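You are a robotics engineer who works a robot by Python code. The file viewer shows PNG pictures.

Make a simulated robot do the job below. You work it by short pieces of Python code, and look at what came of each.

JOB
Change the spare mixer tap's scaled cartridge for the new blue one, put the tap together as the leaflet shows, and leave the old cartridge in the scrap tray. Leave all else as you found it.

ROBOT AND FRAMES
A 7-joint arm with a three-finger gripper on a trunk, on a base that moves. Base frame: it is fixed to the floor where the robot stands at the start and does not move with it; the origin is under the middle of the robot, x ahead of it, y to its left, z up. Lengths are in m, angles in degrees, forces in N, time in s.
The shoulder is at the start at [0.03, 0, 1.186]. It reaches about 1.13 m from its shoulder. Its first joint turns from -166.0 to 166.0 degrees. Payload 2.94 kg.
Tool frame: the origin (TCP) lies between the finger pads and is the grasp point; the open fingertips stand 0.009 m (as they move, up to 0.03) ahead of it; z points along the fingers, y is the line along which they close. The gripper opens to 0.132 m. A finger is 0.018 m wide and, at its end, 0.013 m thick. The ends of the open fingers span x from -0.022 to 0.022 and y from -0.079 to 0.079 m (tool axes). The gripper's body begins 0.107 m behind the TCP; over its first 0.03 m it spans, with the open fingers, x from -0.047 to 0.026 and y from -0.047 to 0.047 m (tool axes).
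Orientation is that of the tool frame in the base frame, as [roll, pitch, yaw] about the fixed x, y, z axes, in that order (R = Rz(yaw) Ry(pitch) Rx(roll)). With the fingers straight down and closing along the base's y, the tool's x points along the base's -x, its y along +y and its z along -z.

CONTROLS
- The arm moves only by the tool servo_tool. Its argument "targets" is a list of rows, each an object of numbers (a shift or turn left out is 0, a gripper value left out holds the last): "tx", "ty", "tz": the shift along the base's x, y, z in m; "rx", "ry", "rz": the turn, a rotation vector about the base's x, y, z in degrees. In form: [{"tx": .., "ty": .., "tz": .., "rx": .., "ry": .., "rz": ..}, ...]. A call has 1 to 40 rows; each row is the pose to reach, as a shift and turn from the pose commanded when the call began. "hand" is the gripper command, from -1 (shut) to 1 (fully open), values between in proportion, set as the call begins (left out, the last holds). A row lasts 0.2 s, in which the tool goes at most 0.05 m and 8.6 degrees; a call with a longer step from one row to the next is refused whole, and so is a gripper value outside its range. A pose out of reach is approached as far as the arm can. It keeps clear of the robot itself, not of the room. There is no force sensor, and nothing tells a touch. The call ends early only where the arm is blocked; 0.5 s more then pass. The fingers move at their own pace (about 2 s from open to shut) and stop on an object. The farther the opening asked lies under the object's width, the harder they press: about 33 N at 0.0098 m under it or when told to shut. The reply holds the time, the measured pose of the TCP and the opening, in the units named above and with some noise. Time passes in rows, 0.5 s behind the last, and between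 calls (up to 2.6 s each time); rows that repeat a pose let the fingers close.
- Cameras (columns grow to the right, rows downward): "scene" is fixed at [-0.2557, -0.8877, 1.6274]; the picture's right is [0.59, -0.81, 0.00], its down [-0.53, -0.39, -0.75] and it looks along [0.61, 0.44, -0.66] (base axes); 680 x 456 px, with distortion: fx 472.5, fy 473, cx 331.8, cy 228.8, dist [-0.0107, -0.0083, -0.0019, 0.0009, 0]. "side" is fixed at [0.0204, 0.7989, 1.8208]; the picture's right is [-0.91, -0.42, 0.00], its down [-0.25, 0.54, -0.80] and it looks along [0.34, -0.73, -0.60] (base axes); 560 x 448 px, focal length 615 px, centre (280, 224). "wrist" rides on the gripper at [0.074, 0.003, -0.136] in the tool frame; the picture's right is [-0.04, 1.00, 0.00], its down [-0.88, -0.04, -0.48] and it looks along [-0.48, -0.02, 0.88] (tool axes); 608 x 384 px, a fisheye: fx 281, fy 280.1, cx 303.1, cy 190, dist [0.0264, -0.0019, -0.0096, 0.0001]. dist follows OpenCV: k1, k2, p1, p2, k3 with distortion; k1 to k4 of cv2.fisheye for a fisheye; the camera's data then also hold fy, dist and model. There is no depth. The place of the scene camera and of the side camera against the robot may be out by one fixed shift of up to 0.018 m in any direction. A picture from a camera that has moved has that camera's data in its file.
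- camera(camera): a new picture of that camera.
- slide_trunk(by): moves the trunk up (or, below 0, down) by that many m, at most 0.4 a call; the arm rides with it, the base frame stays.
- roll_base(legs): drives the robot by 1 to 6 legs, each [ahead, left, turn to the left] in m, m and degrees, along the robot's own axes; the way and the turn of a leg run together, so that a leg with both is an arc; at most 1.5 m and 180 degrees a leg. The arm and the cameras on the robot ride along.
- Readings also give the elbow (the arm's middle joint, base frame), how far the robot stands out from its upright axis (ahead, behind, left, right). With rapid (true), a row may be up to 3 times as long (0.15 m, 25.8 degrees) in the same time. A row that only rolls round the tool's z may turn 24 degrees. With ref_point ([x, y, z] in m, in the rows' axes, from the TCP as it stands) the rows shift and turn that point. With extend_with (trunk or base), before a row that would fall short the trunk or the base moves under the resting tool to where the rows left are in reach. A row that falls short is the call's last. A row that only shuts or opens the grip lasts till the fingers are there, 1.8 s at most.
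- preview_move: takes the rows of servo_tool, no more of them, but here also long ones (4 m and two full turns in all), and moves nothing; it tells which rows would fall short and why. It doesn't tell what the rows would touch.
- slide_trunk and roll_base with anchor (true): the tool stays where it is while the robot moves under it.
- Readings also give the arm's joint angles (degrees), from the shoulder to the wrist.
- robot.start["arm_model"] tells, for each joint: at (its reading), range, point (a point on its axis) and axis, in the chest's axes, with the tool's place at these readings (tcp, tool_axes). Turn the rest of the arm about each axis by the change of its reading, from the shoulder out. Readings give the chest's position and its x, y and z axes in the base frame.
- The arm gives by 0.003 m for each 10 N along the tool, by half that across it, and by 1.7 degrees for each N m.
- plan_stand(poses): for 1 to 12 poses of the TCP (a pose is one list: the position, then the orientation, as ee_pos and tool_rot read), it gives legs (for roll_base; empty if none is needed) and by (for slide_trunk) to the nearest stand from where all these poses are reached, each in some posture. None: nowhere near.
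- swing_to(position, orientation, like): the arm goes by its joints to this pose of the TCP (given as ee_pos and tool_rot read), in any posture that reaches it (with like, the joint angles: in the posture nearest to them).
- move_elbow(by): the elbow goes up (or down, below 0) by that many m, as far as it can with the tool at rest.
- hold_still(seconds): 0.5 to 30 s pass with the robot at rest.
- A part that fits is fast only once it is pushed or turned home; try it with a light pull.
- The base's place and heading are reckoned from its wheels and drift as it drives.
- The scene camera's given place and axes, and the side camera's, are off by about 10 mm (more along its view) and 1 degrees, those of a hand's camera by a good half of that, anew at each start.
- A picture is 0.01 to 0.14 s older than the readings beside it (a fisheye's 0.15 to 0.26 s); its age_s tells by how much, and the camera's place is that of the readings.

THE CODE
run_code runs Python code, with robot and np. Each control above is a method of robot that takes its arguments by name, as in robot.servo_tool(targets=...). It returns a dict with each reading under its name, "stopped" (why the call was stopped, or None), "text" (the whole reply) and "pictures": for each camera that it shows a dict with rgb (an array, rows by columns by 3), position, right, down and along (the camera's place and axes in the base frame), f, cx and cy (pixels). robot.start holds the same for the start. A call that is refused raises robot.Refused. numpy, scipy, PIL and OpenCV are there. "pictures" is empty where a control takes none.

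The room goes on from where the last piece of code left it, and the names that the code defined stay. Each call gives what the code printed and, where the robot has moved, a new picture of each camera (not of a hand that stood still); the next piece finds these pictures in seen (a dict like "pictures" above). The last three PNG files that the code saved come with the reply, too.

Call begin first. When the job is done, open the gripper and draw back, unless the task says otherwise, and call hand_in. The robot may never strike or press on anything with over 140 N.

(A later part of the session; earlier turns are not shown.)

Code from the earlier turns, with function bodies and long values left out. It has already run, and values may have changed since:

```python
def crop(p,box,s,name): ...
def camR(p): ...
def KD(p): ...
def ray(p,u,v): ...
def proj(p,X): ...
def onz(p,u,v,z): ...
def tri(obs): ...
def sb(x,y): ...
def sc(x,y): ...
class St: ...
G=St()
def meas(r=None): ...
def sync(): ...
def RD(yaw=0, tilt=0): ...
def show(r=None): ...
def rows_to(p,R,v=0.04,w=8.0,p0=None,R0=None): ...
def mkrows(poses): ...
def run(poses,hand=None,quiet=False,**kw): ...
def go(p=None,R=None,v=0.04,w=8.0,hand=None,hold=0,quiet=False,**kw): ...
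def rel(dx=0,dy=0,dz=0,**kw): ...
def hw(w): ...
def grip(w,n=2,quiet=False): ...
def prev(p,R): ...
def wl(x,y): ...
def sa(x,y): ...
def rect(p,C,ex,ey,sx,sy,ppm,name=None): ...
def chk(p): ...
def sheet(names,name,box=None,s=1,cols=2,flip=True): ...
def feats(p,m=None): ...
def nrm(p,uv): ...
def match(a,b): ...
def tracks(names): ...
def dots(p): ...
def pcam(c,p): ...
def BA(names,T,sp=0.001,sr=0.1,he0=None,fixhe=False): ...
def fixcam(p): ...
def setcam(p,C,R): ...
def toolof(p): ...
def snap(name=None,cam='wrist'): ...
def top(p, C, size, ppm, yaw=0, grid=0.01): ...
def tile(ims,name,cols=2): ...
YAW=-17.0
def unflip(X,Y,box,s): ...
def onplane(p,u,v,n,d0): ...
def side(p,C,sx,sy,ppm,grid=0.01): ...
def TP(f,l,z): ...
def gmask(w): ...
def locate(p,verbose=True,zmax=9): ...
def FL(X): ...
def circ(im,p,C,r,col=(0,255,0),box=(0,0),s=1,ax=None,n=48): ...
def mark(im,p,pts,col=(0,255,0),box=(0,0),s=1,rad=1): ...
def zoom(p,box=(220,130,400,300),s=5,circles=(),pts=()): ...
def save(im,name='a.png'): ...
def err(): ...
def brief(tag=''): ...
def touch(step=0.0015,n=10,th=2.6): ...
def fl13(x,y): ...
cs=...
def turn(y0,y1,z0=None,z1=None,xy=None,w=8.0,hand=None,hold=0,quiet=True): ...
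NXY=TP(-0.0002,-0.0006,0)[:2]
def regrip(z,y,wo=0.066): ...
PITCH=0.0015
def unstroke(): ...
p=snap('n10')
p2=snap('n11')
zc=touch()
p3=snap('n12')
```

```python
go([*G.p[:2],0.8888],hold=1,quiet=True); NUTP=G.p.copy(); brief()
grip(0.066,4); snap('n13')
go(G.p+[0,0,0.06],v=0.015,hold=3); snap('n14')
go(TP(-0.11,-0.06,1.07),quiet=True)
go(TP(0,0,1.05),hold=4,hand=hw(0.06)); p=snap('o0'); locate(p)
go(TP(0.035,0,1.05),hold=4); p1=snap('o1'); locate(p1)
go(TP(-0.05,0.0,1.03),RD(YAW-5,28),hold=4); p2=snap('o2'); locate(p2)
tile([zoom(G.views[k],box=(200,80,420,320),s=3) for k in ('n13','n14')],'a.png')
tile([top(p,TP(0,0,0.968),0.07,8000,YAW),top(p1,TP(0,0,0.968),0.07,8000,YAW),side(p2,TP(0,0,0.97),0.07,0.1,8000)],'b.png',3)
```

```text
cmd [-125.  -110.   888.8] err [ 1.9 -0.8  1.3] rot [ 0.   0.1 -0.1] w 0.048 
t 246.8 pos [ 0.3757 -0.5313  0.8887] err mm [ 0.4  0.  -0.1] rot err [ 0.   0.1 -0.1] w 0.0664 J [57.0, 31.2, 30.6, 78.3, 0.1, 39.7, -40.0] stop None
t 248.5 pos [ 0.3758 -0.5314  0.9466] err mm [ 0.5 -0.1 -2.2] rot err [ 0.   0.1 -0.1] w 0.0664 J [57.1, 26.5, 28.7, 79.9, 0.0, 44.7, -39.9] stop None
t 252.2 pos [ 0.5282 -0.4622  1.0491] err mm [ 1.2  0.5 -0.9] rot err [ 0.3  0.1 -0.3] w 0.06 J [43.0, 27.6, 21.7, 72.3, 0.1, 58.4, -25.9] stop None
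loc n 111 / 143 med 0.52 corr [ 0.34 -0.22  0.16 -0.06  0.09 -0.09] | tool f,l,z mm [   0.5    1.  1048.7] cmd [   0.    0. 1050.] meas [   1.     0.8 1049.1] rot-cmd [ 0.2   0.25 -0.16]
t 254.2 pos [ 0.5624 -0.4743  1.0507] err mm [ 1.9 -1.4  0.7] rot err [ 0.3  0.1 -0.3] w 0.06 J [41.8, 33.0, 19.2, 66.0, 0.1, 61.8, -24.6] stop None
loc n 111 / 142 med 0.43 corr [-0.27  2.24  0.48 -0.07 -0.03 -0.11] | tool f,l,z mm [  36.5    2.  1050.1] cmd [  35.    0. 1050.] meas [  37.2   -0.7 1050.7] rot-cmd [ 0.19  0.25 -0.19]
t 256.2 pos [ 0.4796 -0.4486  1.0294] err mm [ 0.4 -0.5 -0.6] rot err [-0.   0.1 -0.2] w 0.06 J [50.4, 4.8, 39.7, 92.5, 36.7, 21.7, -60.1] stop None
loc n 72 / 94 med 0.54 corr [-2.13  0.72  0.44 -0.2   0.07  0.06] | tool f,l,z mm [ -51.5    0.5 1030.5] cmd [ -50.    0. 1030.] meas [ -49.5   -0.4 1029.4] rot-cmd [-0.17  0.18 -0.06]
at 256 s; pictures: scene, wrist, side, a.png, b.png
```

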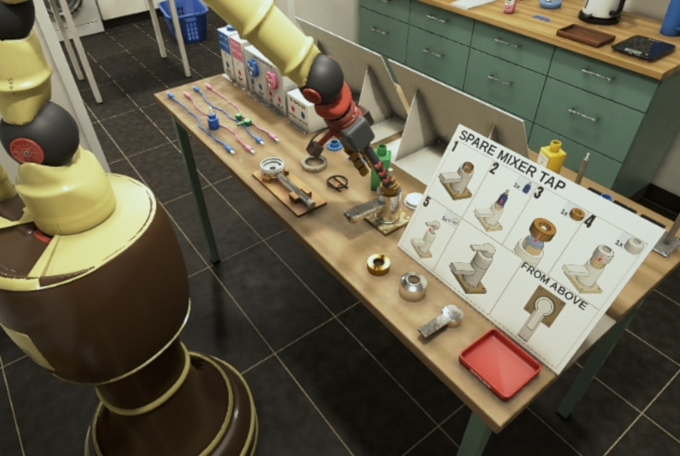

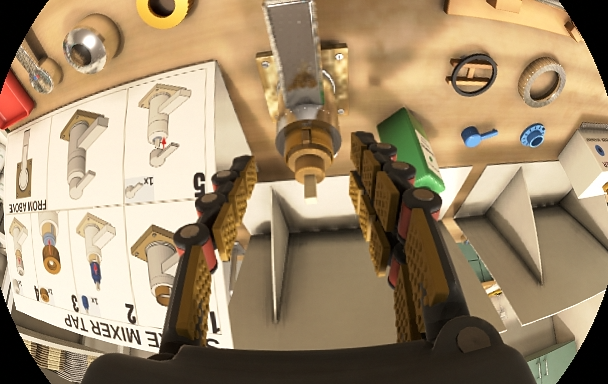

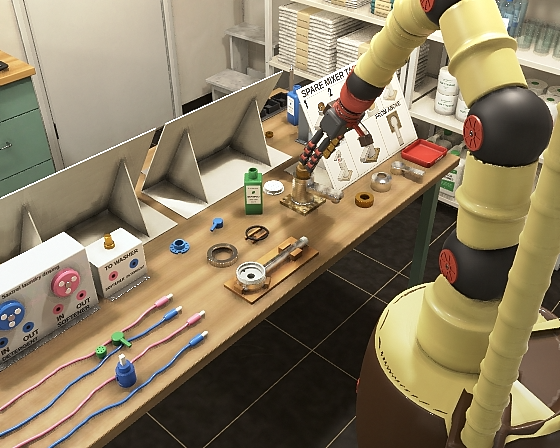

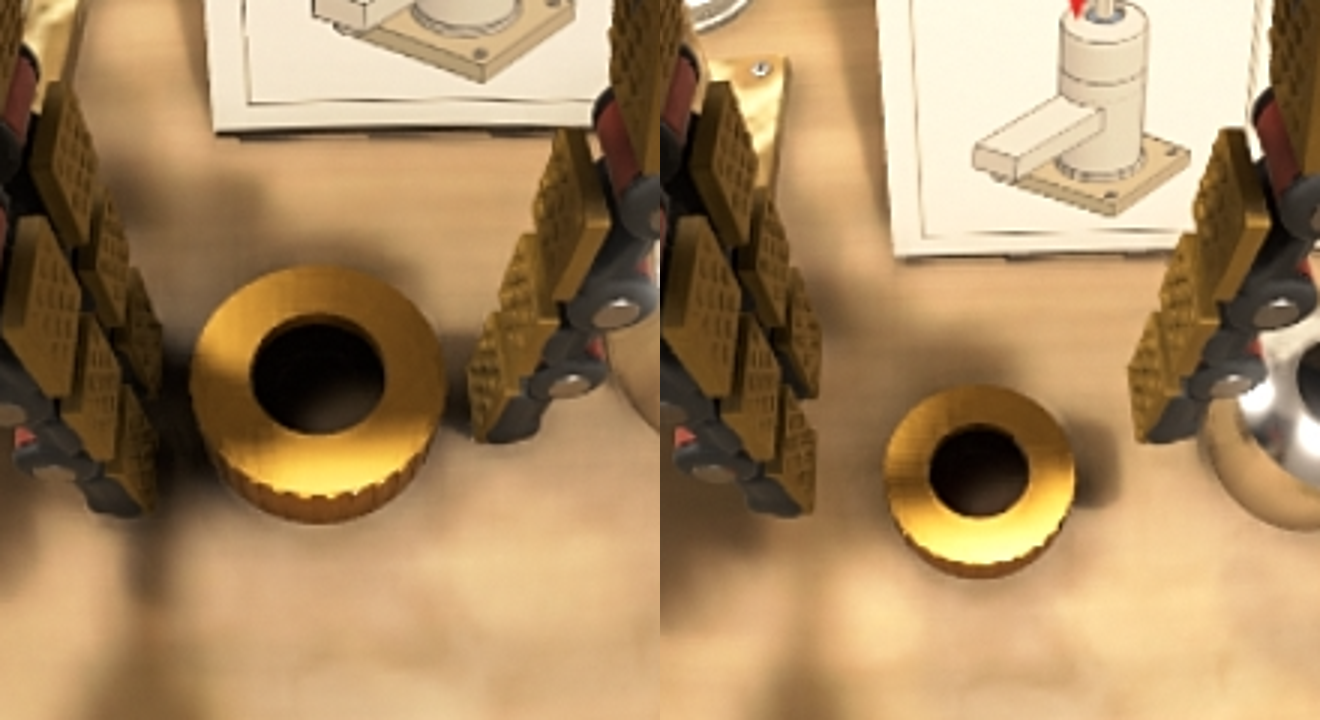

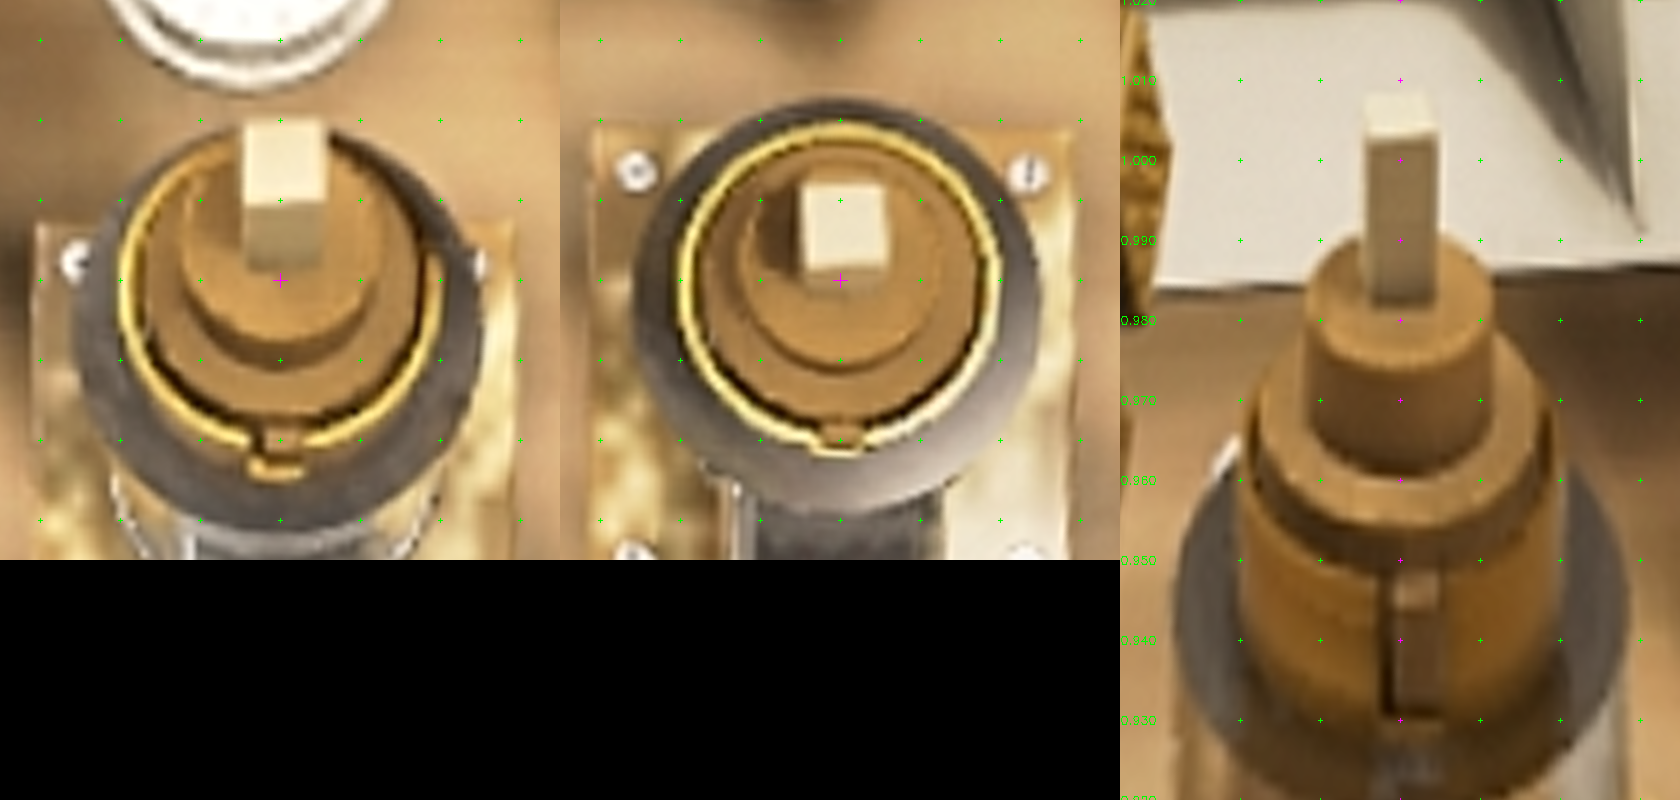

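```python
go(TP(-0.01,0,1.06),RD(YAW),quiet=True,hand=hw(0.045))
go([*NXY,1.05],quiet=True)
go([*NXY,1.002],v=0.012,hold=4); p=snap('o3'); locate(p)
grip(0.028,2); grip(0.0,4); brief(); p2=snap('o4'); locate(p2)
for i in range(8):
    rel(dz=0.002,quiet=True,hold=1); brief()
    if err()[0][2]<-8: break
G.last=robot.hold_still(seconds=0.5); p3=snap('o5'); locate(p3)
tile([zoom(q,box=(245,130,365,280),s=4.5) for q in (p,p2,p3)],'a.png',3)
```

```text
t 260.3 pos [ 0.5261 -0.4635  1.0015] err mm [-0.5 -0.3 -0.5] rot err [ 0.1  0.2 -0.1] w 0.0449 J [43.2, 30.4, 22.1, 73.9, 0.1, 53.5, -26.2] stop None
loc n 66 / 102 med 0.64 corr [ 0.17 -0.09  0.86 -0.27 -0.04 -0.16] | tool f,l,z mm [  -0.9   -0.7 1002.3] cmd [  -0.2   -0.6 1002. ] meas [  -0.6   -1.  1001.5] rot-cmd [-0.05  0.08 -0.02]
t 261.5 pos [ 0.5252 -0.4632  1.004 ] err mm [-1.4  0.   2. ] rot err [ 0.1  0.2 -0.1] w 0.0282 J [43.1, 30.4, 22.0, 73.8, 0.1, 53.7, -26.2] stop None
t 263.7 pos [ 0.525  -0.4635  1.0038] err mm [-1.6 -0.3  1.8] rot err [-0.1 -0.1 -0.1] w 0.0234 J [43.1, 30.2, 22.2, 74.1, 0.0, 53.2, -26.1] stop None
 cmd [  -0.2   -0.6 1002. ] err [-1.5 -0.7  1.8] rot [-0.1 -0.1 -0.1] w 0.0234 
loc n 66 / 100 med 0.7 corr [-1.38  0.19 -0.21 -0.09 -0.1  -0.1 ] | tool f,l,z mm [  -1.2    0.1 1003.3] cmd [  -0.2   -0.6 1002. ] meas [  -1.7   -1.3 1003.8] rot-cmd [-0.24 -0.08 -0.02]
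 cmd [  -0.2   -0.6 1004. ] err [-0.8  0.3  0. ] rot [ 0.1 -0.1  0. ] w 0.0234 
 cmd [  -0.2   -0.6 1006. ] err [-0.8 -0.1 -0.9] rot [ 0.1 -0.   0. ] w 0.0234 
 cmd [  -0.2   -0.6 1008. ] err [-1.  -0.9 -0.6] rot [-0.1 -0.2  0. ] w 0.0234 
 cmd [  -0.2   -0.6 1010. ] err [-0.6  0.4 -0.3] rot [-0.  -0.1  0. ] w 0.0234 
 cmd [  -0.2   -0.6 1012. ] err [-0.6  1.8 -1. ] rot [0.  0.1 0. ] w 0.0234 
 cmd [  -0.2   -0.6 1014. ] err [-0.4  0.8 -0.3] rot [-0. -0.  0.] w 0.0234 
 cmd [  -0.2   -0.6 1016. ] err [ 0.7  0.9 -0.6] rot [0.  0.1 0. ] w 0.0234 
 cmd [  -0.2   -0.6 1018. ] err [-0.9  1.1 -1.7] rot [0.1 0.2 0. ] w 0.0234 
loc n 82 / 110 med 0.58 corr [-0.4   0.79 -0.73 -0.09  0.06 -0.02] | tool f,l,z mm [  -0.6    0.4 1017. ] cmd [  -0.2   -0.6 1018. ] meas [  -1.1    0.5 1016.4] rot-cmd [-0.05  0.08  0.01]
at 269 s; pictures: scene, wrist, side, a.png
```

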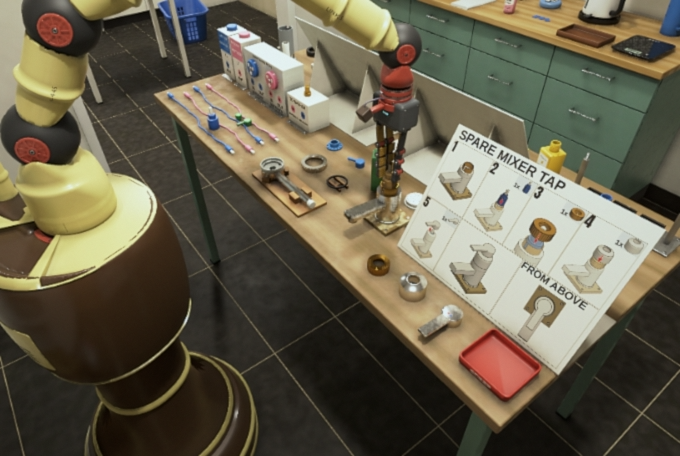

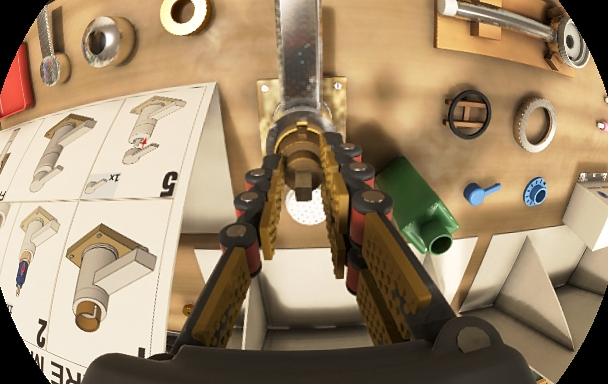

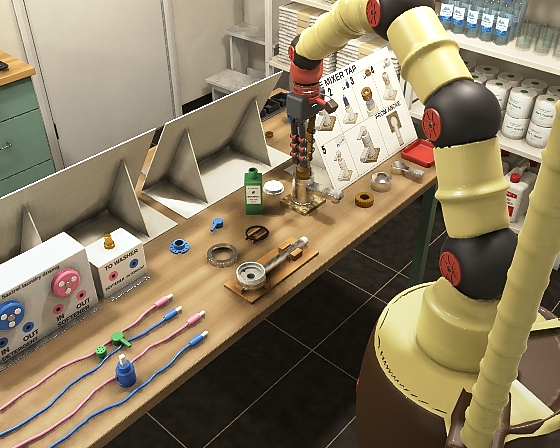

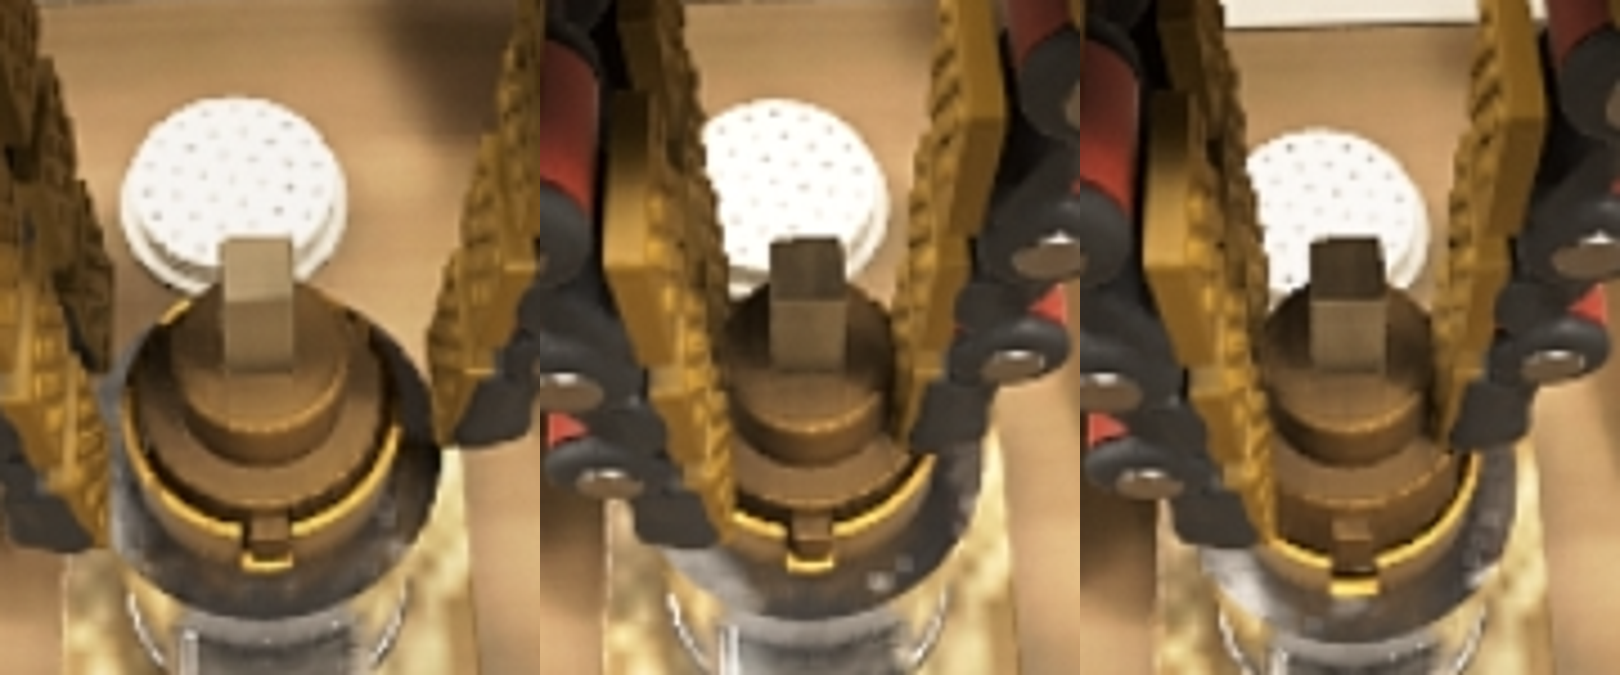

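```python
ims=[]
for z in (1.03,1.045,1.065):
    go([*NXY,z],v=0.004,hold=4,quiet=True); brief(); p=snap('oz%d'%round(z*1000)); locate(p); ims.append(zoom(p,box=(245,150,365,300),s=4.5))
tile(ims,'a.png',3)
go([*NXY,1.08],quiet=True)
go(TP(-0.115,-0.06,1.08),quiet=True)
go(TP(-0.115,-0.43,1.03),hold=4); p=snap('tr0')
save(top(p,TP(-0.115,-0.43,0.862),0.24,3500,YAW,0.02),'b.png')
crop(robot.camera(camera='scene')['pictures']['scene'],(420,200,600,420),5,'c.png')
```

```text
cmd [  -0.2   -0.6 1030. ] err [-0.6 -0.6 -1.2] rot [ 0.2  0.3 -0. ] w 0.0234 
loc n 93 / 124 med 0.57 corr [-0.03  0.04 -0.8   0.02 -0.03 -0.14] | tool f,l,z mm [  -0.1    0.2 1028.9] cmd [  -0.2   -0.6 1030. ] meas [  -0.8   -1.2 1028.8] rot-cmd [ 0.05  0.2  -0.02]
 cmd [  -0.2   -0.6 1045. ] err [-0.8 -0.3  0.3] rot [ 0.  -0.  -0.1] w 0.0234 
loc n 105 / 135 med 0.57 corr [-0.3   0.94 -0.66 -0.07  0.14 -0.09] | tool f,l,z mm [   0.3   -0.3 1044. ] cmd [  -0.2   -0.6 1045. ] meas [  -1.    -0.9 1045.3] rot-cmd [-0.04 -0.03 -0.02]
 cmd [  -0.2   -0.6 1065. ] err [ 0.2 -1.1 -0.8] rot [ 0.  -0.  -0.1] w 0.0234 
loc n 123 / 148 med 0.43 corr [-0.92  0.09  1.07 -0.07 -0.01 -0.09] | tool f,l,z mm [   0.2   -0.2 1063.8] cmd [  -0.2   -0.6 1065. ] meas [  -0.    -1.7 1064.2] rot-cmd [ 0.02  0.01 -0.04]
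t 279.1 pos [ 0.3001 -0.8215  1.0338] err mm [ 8.8 18.8  3.8] rot err [ 0.2  0.  -0.1] w 0.0234 J [71.9, 82.1, -7.2, 11.3, 0.1, 93.6, -54.9] stop None
at 279 s; pictures: scene, wrist, side, a.png, b.png, c.png
```

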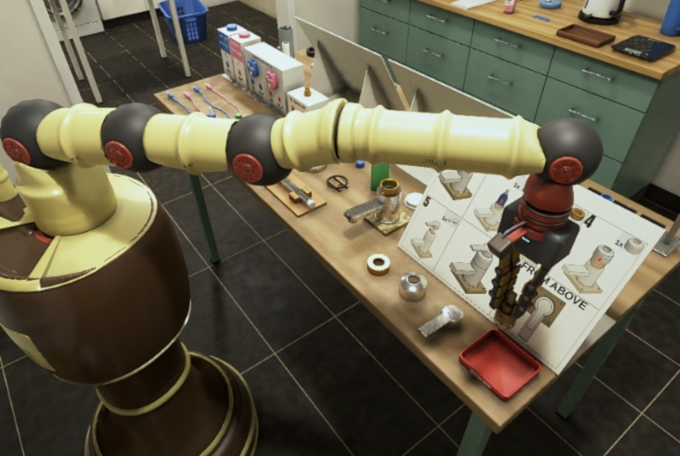

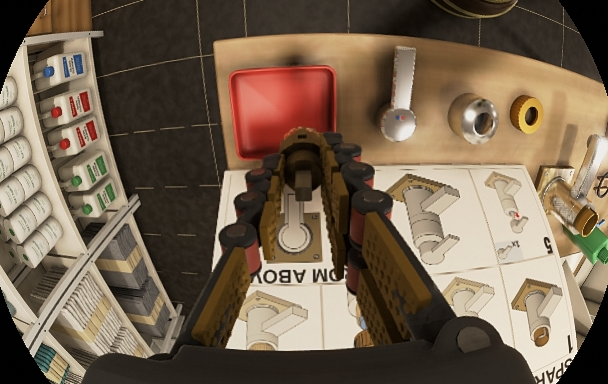

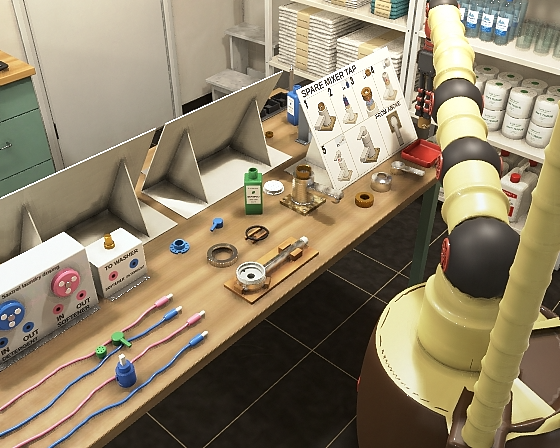

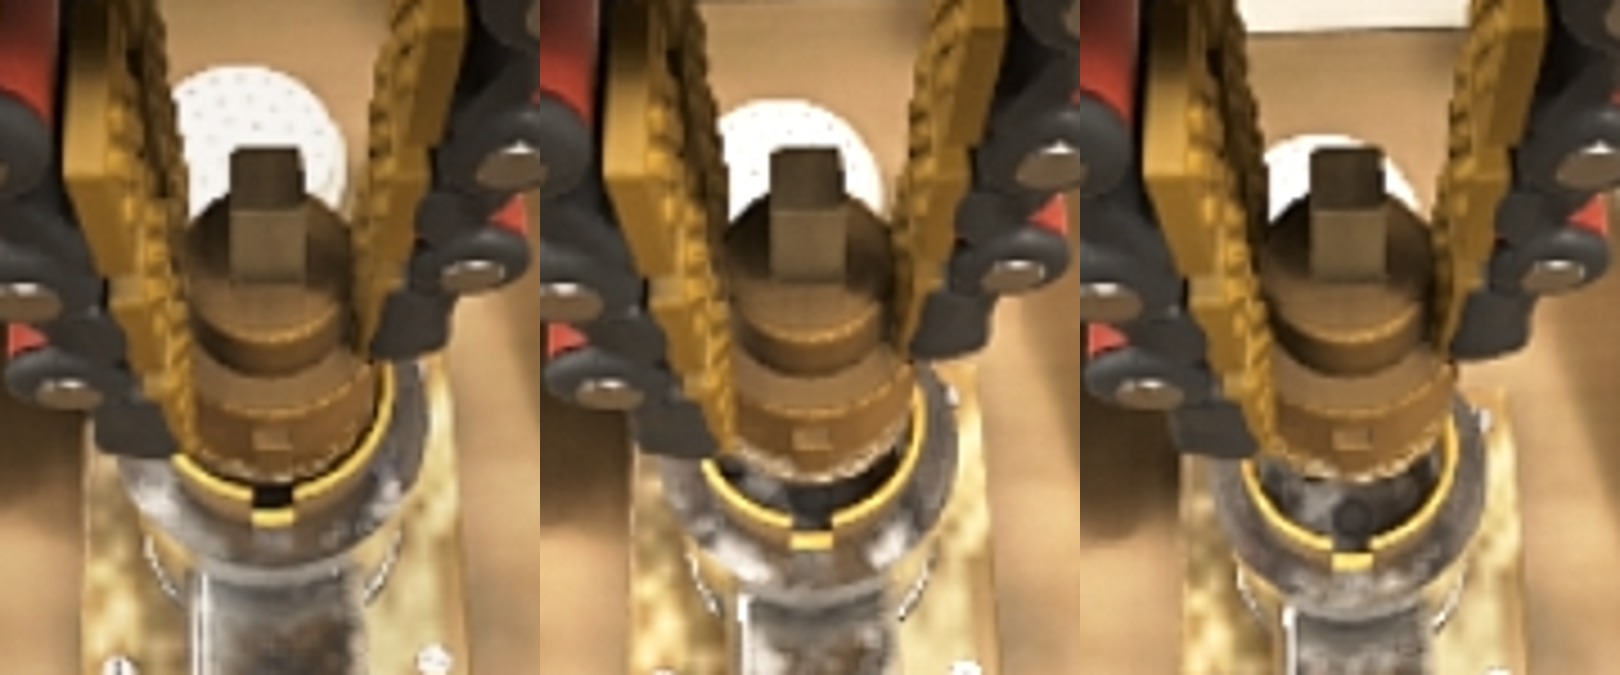

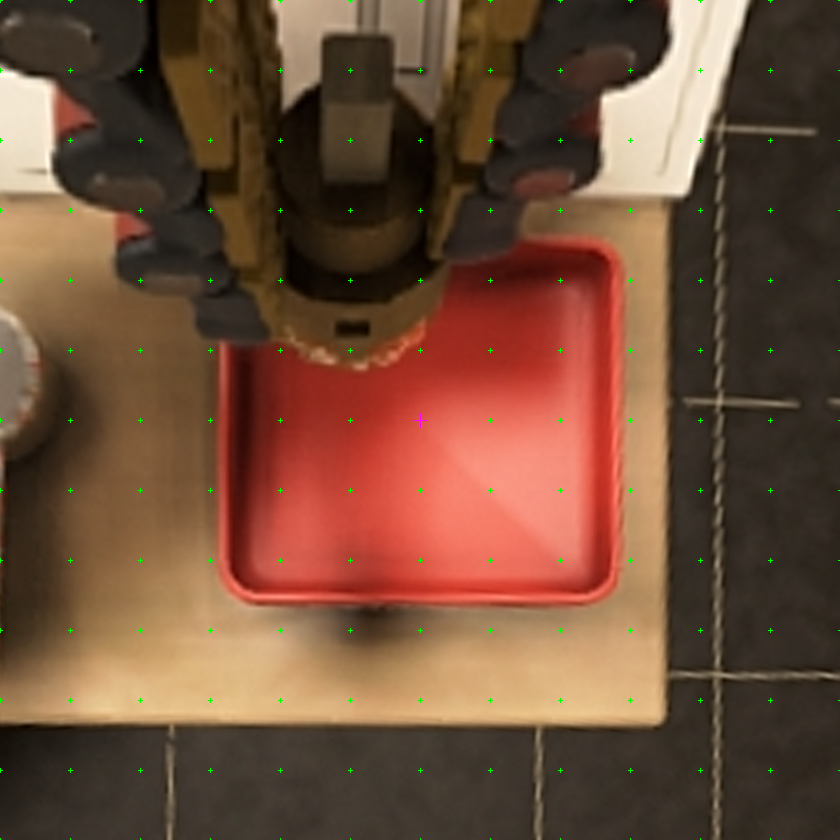

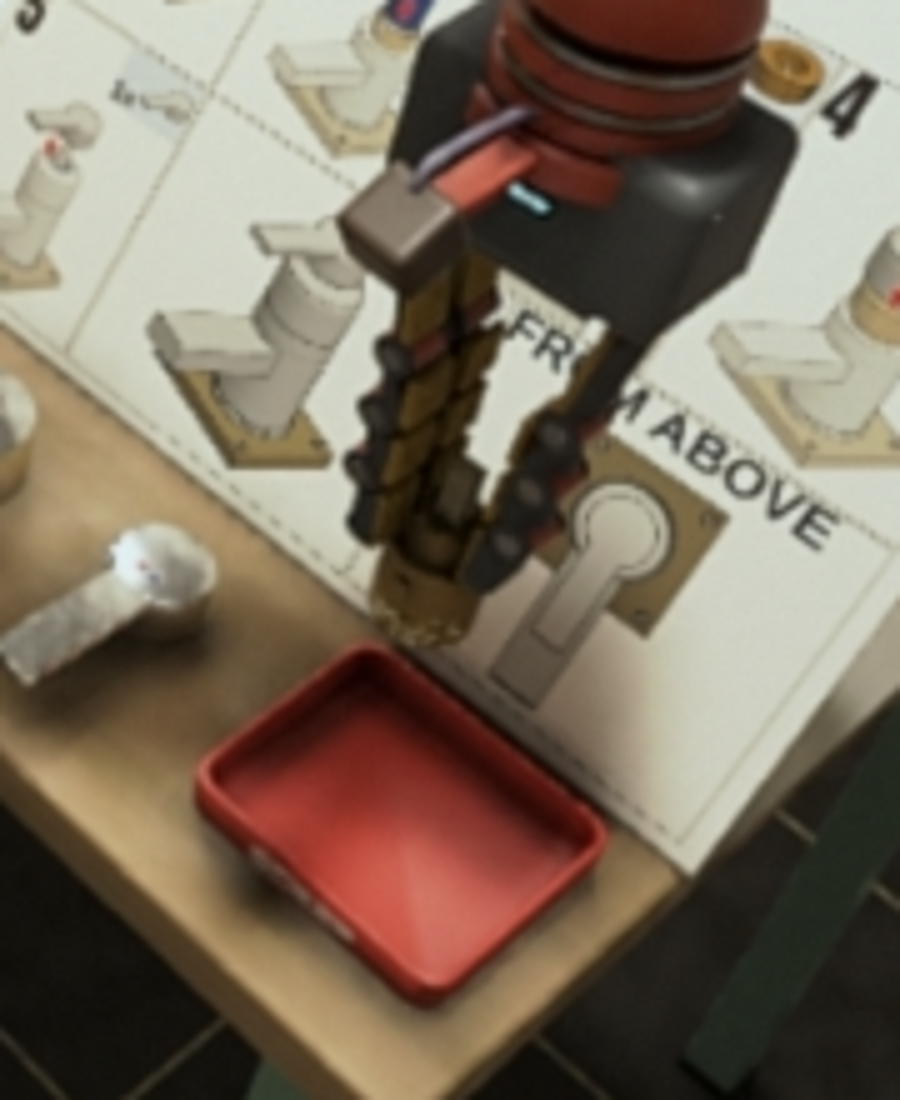

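```python
sync(); print(FL(G.p))
def recal(n=5):
    es=[]
    for i in range(n):
        rel(dz=0.003*(-1)**i,hold=1,quiet=True); p,R=meas(); es.append(np.r_[p-G.p,(R*G.R.inv()).as_rotvec(degrees=True)])
    es=np.array(es); m=es.mean(0); print('offset mm',np.round(m[:3]*1000,2),'deg',np.round(m[3:],2),'sd',np.round(es.std(0)[:3]*1000,2)); return m
r=go(TP(-0.115,-0.37,1.01),RD(YAW),hold=2); print(r['text'])
m=recal(8)
```

```text
[-112.1 -409.5 1033.8]
t 280.9 pos [ 0.3071 -0.7799  1.0097] err mm [-1.7  3.  -0.3] rot err [ 0.1 -0.   0. ] w 0.0234 J [70.5, 58.8, 8.0, 40.5, 0.1, 72.4, -53.5] stop None
t: 280.9
ee_pos: [0.3071, -0.7799, 1.0097]
tool_rot: [179.9, 0.0, 163.0]
gripper_width: 0.0234
joint angles: [70.5, 58.8, 8.0, 40.5, 0.1, 72.4, -53.5]
elbow: [0.1667, -0.3877, 1.3658]
joints allow a turn about the tool's z of: [220.0, -110.0]
trunk travel left (down, up): [-0.254, 0.286]
robot x, y, heading: [-0.0013, -0.0004, -0.0]
stands out: [0.36, 0.27, 0.27, 0.834]
chest position: [0.0028, -0.0063, 1.1998]
chest axes: [[1.0, 0.0, -0.0028], [0.0, 1.0, 0.0056], [0.0028, -0.0056, 1.0]]
offset mm [-2.01  3.09 -0.26] deg [ 0.13 -0.04  0.  ] sd [0.74 0.71 0.39]
at 286 s; pictures: scene, wrist, side
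```

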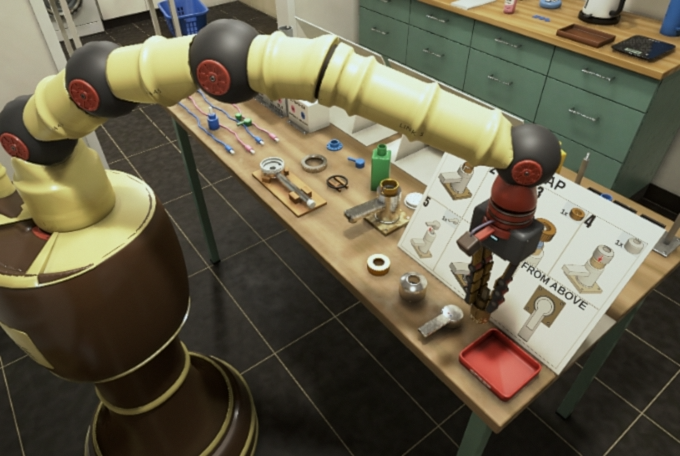

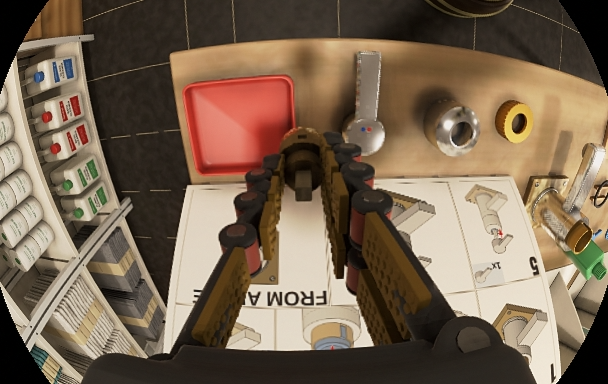

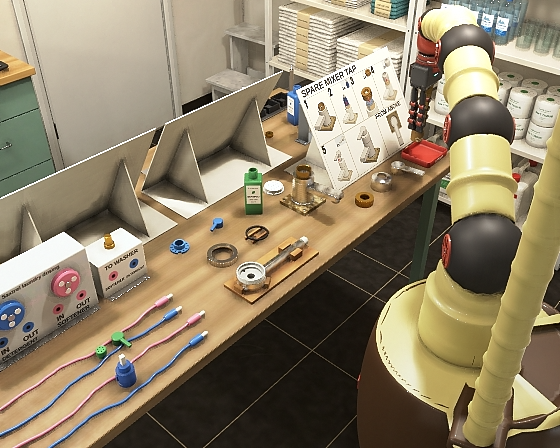

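```python
G.p=G.p+m[:3]+np.array([0.0003,0.0001,0.0002])
prev(TP(-0.12,-0.41,0.935),RD(YAW))
go(TP(-0.12,-0.40,0.98),v=0.02,hold=1); 
go(TP(-0.12,-0.41,0.955),v=0.01,hold=3); p=snap('tr1'); brief()
if np.abs(err()[0]).max()<4:
    go(TP(-0.12,-0.41,0.945),v=0.005,hold=1,quiet=True); brief()
    zc=touch(0.002,10); print(zc)
G.last=robot.hold_still(seconds=0.5); p2=snap('tr2')
tile([zoom(q,box=(200,100,450,330),s=3) for q in (p,p2)],'a.png')
crop(robot.camera(camera='scene')['pictures']['scene'],(420,260,600,420),5,'c.png')
```

```text
every row is in reach
t 286.9 pos [ 0.2951 -0.8105  0.9806] err mm [-0.2 -0.4  0.6] rot err [-0.2  0.3  0. ] w 0.0234 J [71.8, 68.0, 4.1, 31.9, -0.2, 75.4, -54.8] stop None
t 288.6 pos [ 0.2925 -0.8205  0.9547] err mm [ 0.1 -0.8 -0.3] rot err [-0.2  0.3  0. ] w 0.0234 J [72.2, 73.3, 2.1, 27.5, -0.2, 76.5, -55.2] stop None
 cmd [-120. -410.  955.] err [ 0.4 -0.7 -0.3] rot [-0.2  0.3  0. ] w 0.0234 
 cmd [-120. -410.  945.] err [ 0.7 -1.6 -1.9] rot [-0.2  0.3  0. ] w 0.0234 
 cmd [-120. -410.  943.] err [-0.5 -0.1 -0.7] rot [-0.2  0.3  0. ] w 0.0234 
 cmd [-120. -410.  941.] err [-0.6  0.  -2.2] rot [-0.2  0.3  0. ] w 0.0234 
 cmd [-120. -410.  939.] err [-0.8 -0.4 -1.3] rot [-0.2  0.3  0. ] w 0.0234 
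 cmd [-120. -410.  937.] err [-1.1 -0.4 -2.4] rot [-0.2  0.3  0. ] w 0.0234 
 cmd [-120. -410.  935.] err [-0.4 -2.5 -2.4] rot [-0.2  0.3  0. ] w 0.0234 
 cmd [-120. -410.  933.] err [ 1.1 -1.1  0. ] rot [-0.2  0.3  0. ] w 0.0234 
 cmd [-120. -410.  931.] err [ 0.4 -1.5 -1.7] rot [-0.2  0.3  0. ] w 0.0234 
 cmd [-120. -410.  929.] err [-0.5 -0.3 -0.2] rot [-0.2  0.3  0. ] w 0.0234 
 cmd [-120. -410.  927.] err [-0.1 -0.2  1.8] rot [-0.3  0.2  0. ] w 0.0234 
 cmd [-120. -410.  925.] err [ 0.5 -1.1  4.1] rot [-0.3  0.1  0. ] w 0.0234 
0.9291
at 296 s; pictures: scene, wrist, side, a.png, c.png
```

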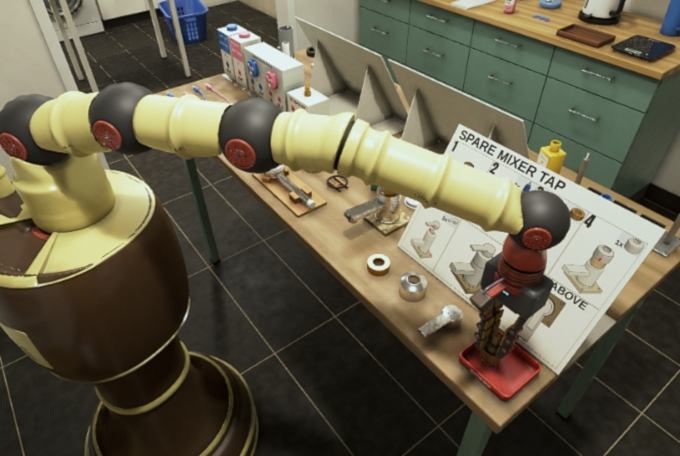

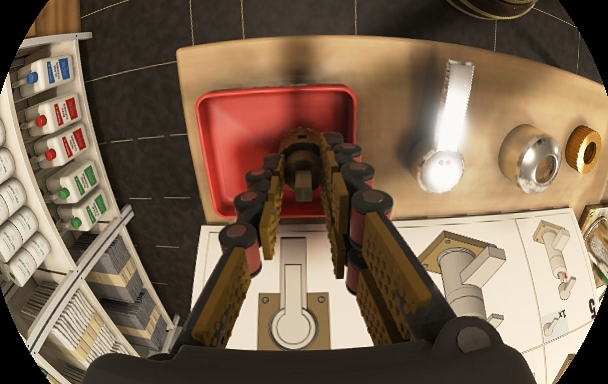

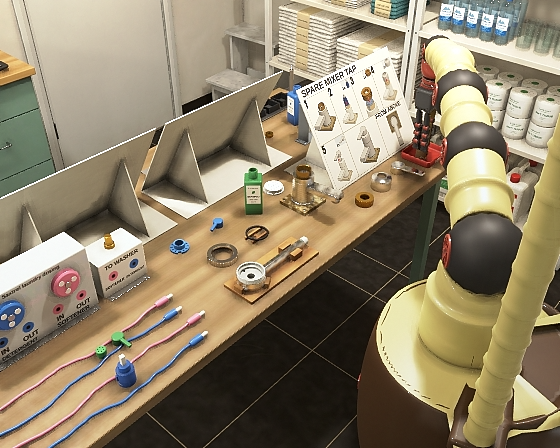

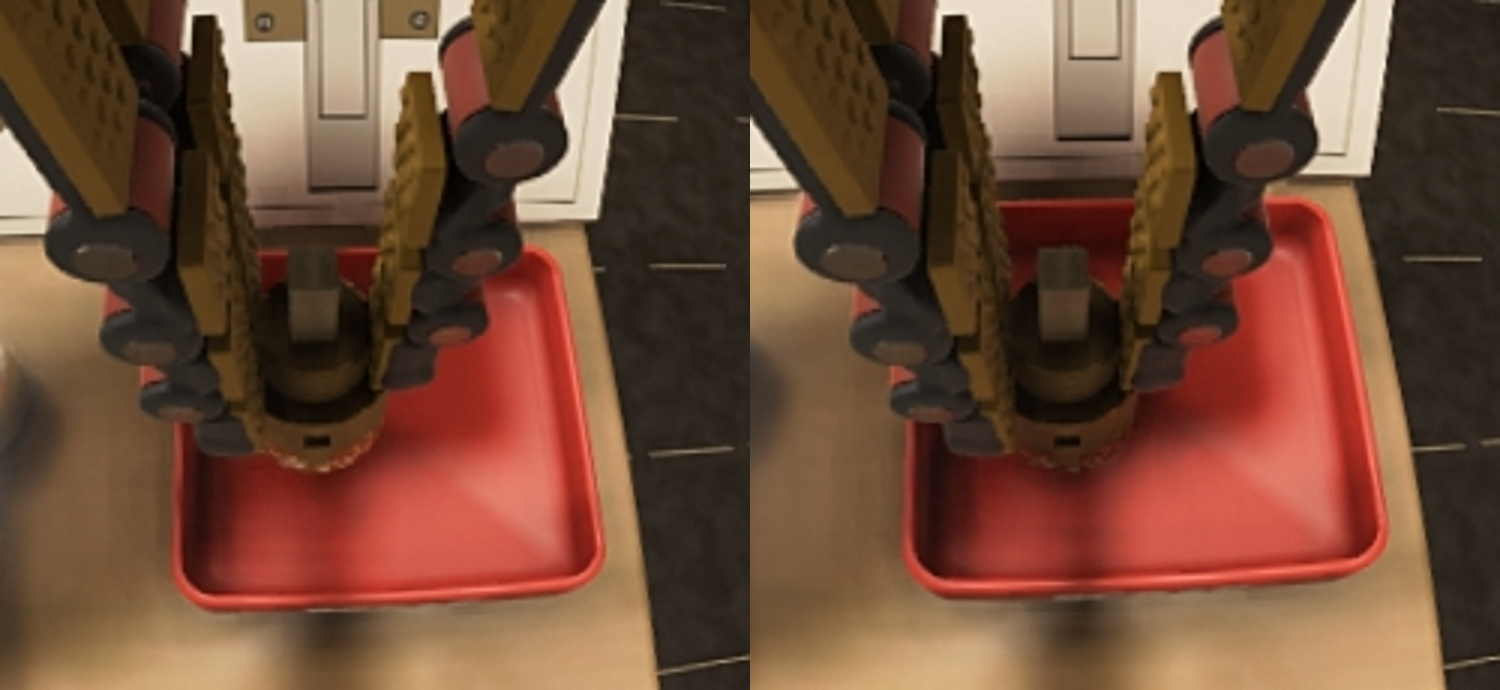

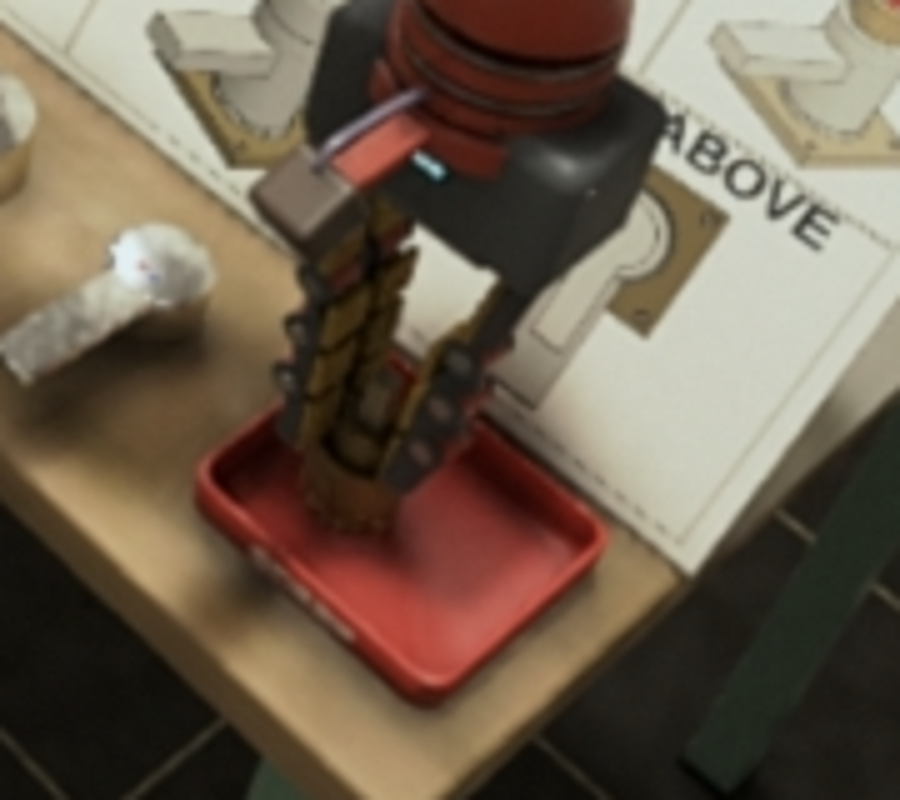

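```python
go([*G.p[:2],0.9305],hold=1,quiet=True); brief()
grip(0.05,4)
go(TP(-0.12,-0.408,0.99),v=0.01,hold=3); p=snap('tr3')
go(TP(-0.17,-0.36,1.01),RD(YAW,0),v=0.02,quiet=True)
prev(TP(-0.23,-0.38,0.97),RD(YAW,22))
go(TP(-0.23,-0.38,0.97),RD(YAW,22),v=0.02,hold=4); p2=snap('tr4')
tile([zoom(p,box=(200,100,450,330),s=3),zoom(p2,box=(230,110,480,340),s=3)],'a.png')
go(TP(-0.15,-0.25,1.07),RD(YAW),quiet=True)
go(TP(-0.08,-0.03,1.07),quiet=True)
go(TP(0.045,0,1.04),hold=4); p=snap('b0'); locate(p)
go(TP(0.0,0,1.04),hold=4); p1=snap('b1'); locate(p1)
tile([top(p,TP(0,0,0.965),0.07,10000,YAW),top(p1,TP(0,0,0.965),0.07,10000,YAW)],'b.png')
```

```text
cmd [-120.  -410.   930.5] err [ 0.8 -1.2 -0.4] rot [-0.2  0.2  0. ] w 0.0234 
t 298.0 pos [ 0.2935 -0.8214  0.9303] err mm [ 1.1 -1.7 -0.2] rot err [-0.1  0.2  0. ] w 0.05 J [72.3, 75.4, 2.0, 26.5, -0.2, 75.6, -55.3] stop None
t 299.9 pos [ 0.2908 -0.8197  0.9896] err mm [-2.2 -1.9 -0.4] rot err [-0.1  0.2  0. ] w 0.05 J [72.3, 71.9, 0.7, 27.6, -0.2, 79.3, -55.3] stop None
every row is in reach
t 304.4 pos [ 0.1964 -0.7601  0.9697] err mm [ 0.5 -1.2 -0.3] rot err [-0.3 -0.1 -0.1] w 0.05 J [84.6, 41.2, 22.9, 61.5, 27.7, 48.4, -85.1] stop None
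t 309.7 pos [ 0.5689 -0.4775  1.0393] err mm [-1.1 -1.6 -0.7] rot err [-0.2  0.2  0.2] w 0.05 J [41.4, 34.9, 19.2, 65.6, -0.3, 59.9, -24.4] stop None
loc n 94 / 122 med 0.59 corr [ 0.76  0.27 -0.68 -0.05 -0.04 -0.03] | tool f,l,z mm [  45.    -0.4 1038.9] cmd [  45.   -0. 1040.] meas [  44.4   -1.9 1039.3] rot-cmd [-0.27  0.25  0.08]
t 311.0 pos [ 0.5251 -0.4648  1.0385] err mm [-1.9 -2.1 -1.5] rot err [-0.2  0.2  0.2] w 0.05 J [43.1, 28.5, 22.3, 73.0, -0.3, 55.9, -26.1] stop None
loc n 94 / 131 med 0.49 corr [ 0.39 -0.26 -0.51  0.01  0.18  0.04] | tool f,l,z mm [   0.4   -1.4 1038.1] cmd [   0.    0. 1040.] meas [  -1.2   -2.6 1038.5] rot-cmd [-0.36  0.17  0.13]
at 311 s; pictures: scene, wrist, side, a.png, b.png
```

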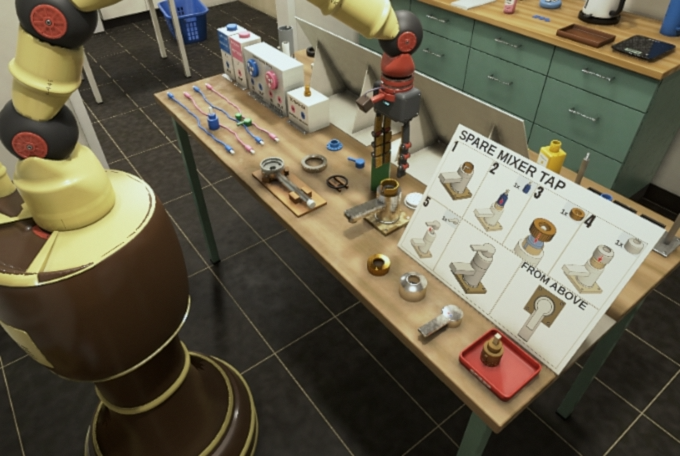

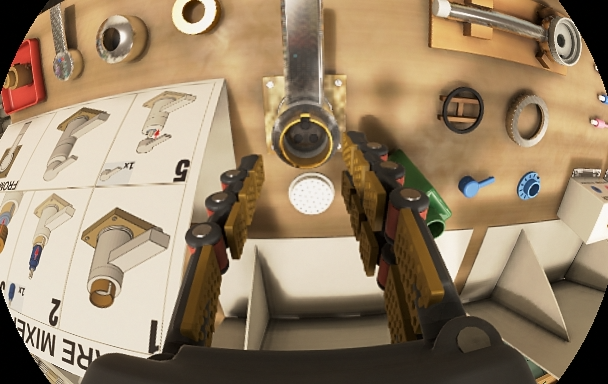

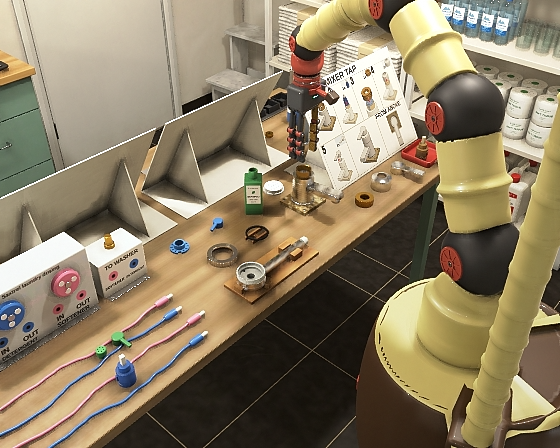

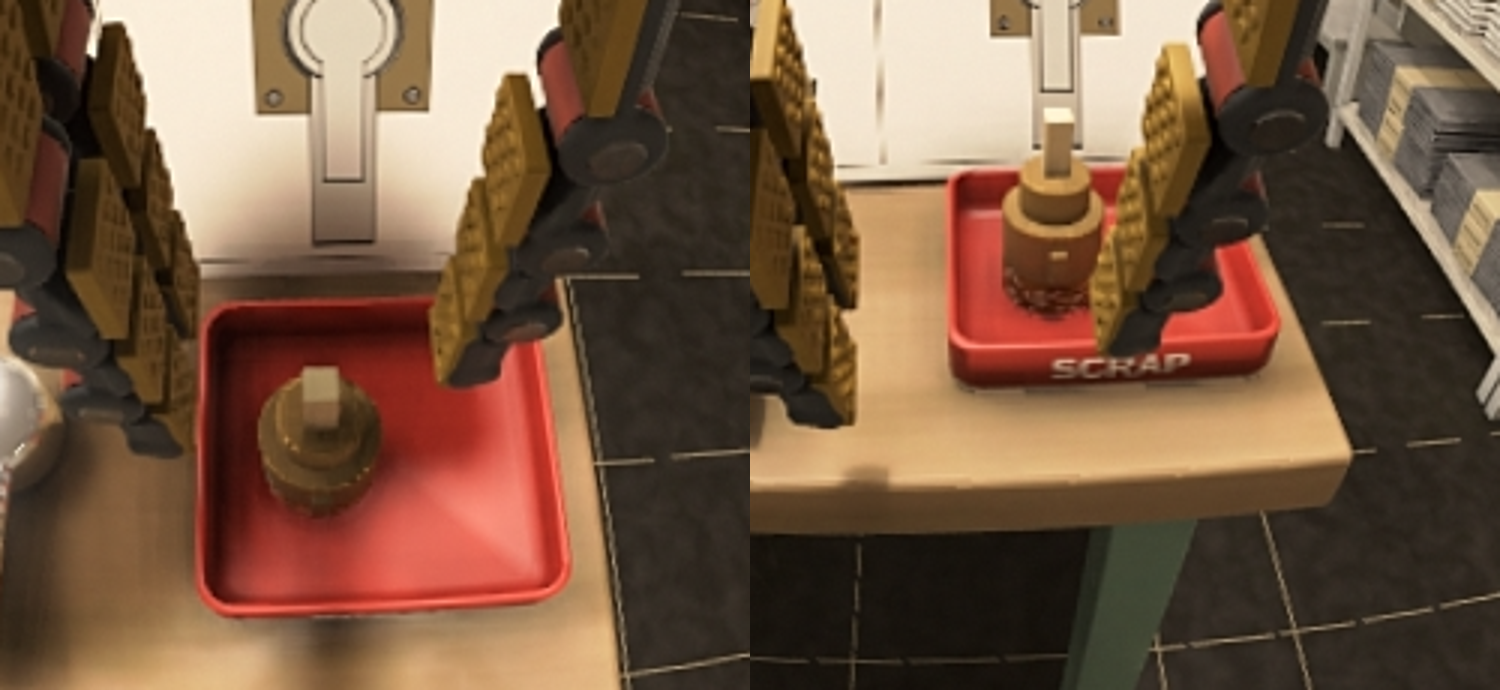

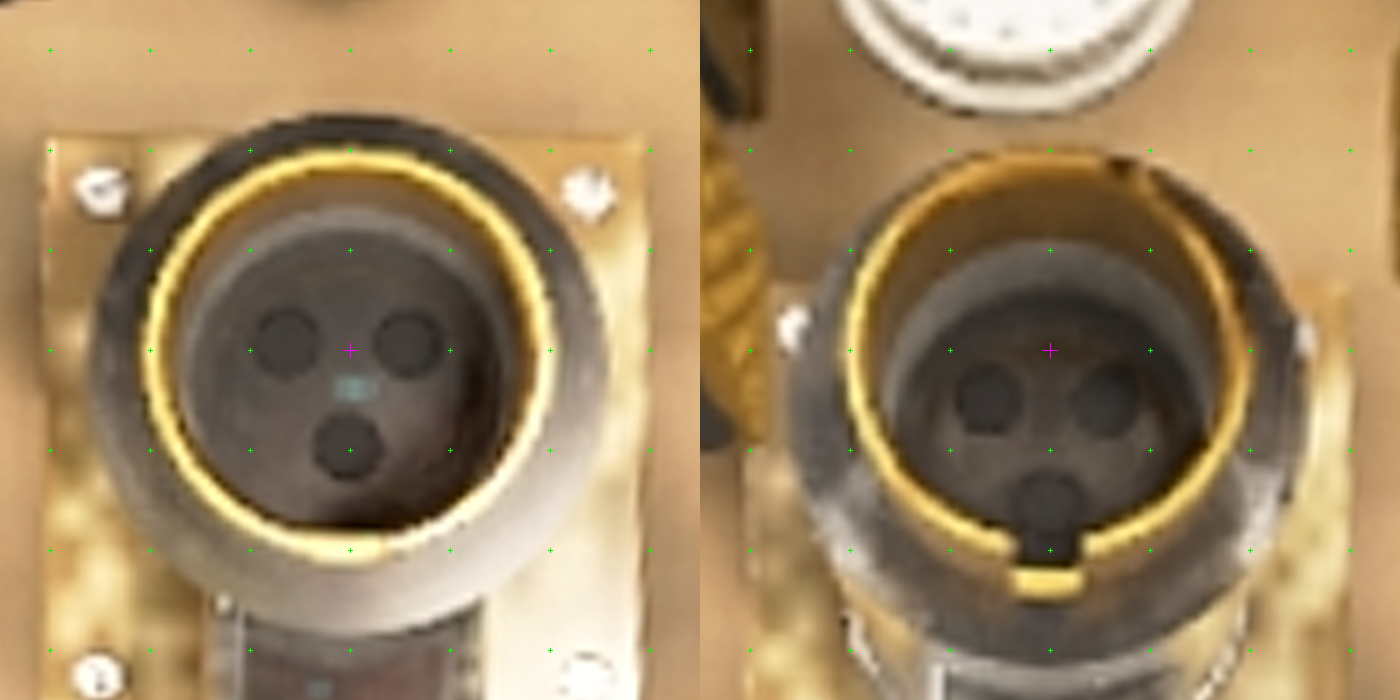

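```python
go(TP(0,0,1.10),quiet=True)
go([0.56,-0.1,1.10],RD(YAW),quiet=True,hand=hw(0.07))
go([0.603,0.228,1.06],RD(YAW),quiet=True)
go([0.603,0.228,1.01],RD(YAW),v=0.02,hold=4); p=snap('k0')
go([0.64,0.217,1.01],RD(YAW),v=0.02,hold=4); p1=snap('k1')
tile([zoom(p,box=(230,170,380,320),s=5),zoom(p1,box=(230,210,380,360),s=5)],'a.png')
```

```text
t 320.0 pos [0.6039 0.2285 1.0091] err mm [ 0.9  0.5 -0.9] rot err [-0.2 -0.1  0.1] w 0.07 J [-21.8, 20.6, 28.0, 83.2, -0.5, 47.9, 39.1] stop None
t 321.5 pos [0.6408 0.2178 1.0093] err mm [ 0.8  0.8 -0.7] rot err [-0.2 -0.1  0.1] w 0.07 J [-19.7, 24.9, 26.2, 78.1, -0.5, 50.5, 37.0] stop None
at 322 s; pictures: scene, wrist, side, a.png
```

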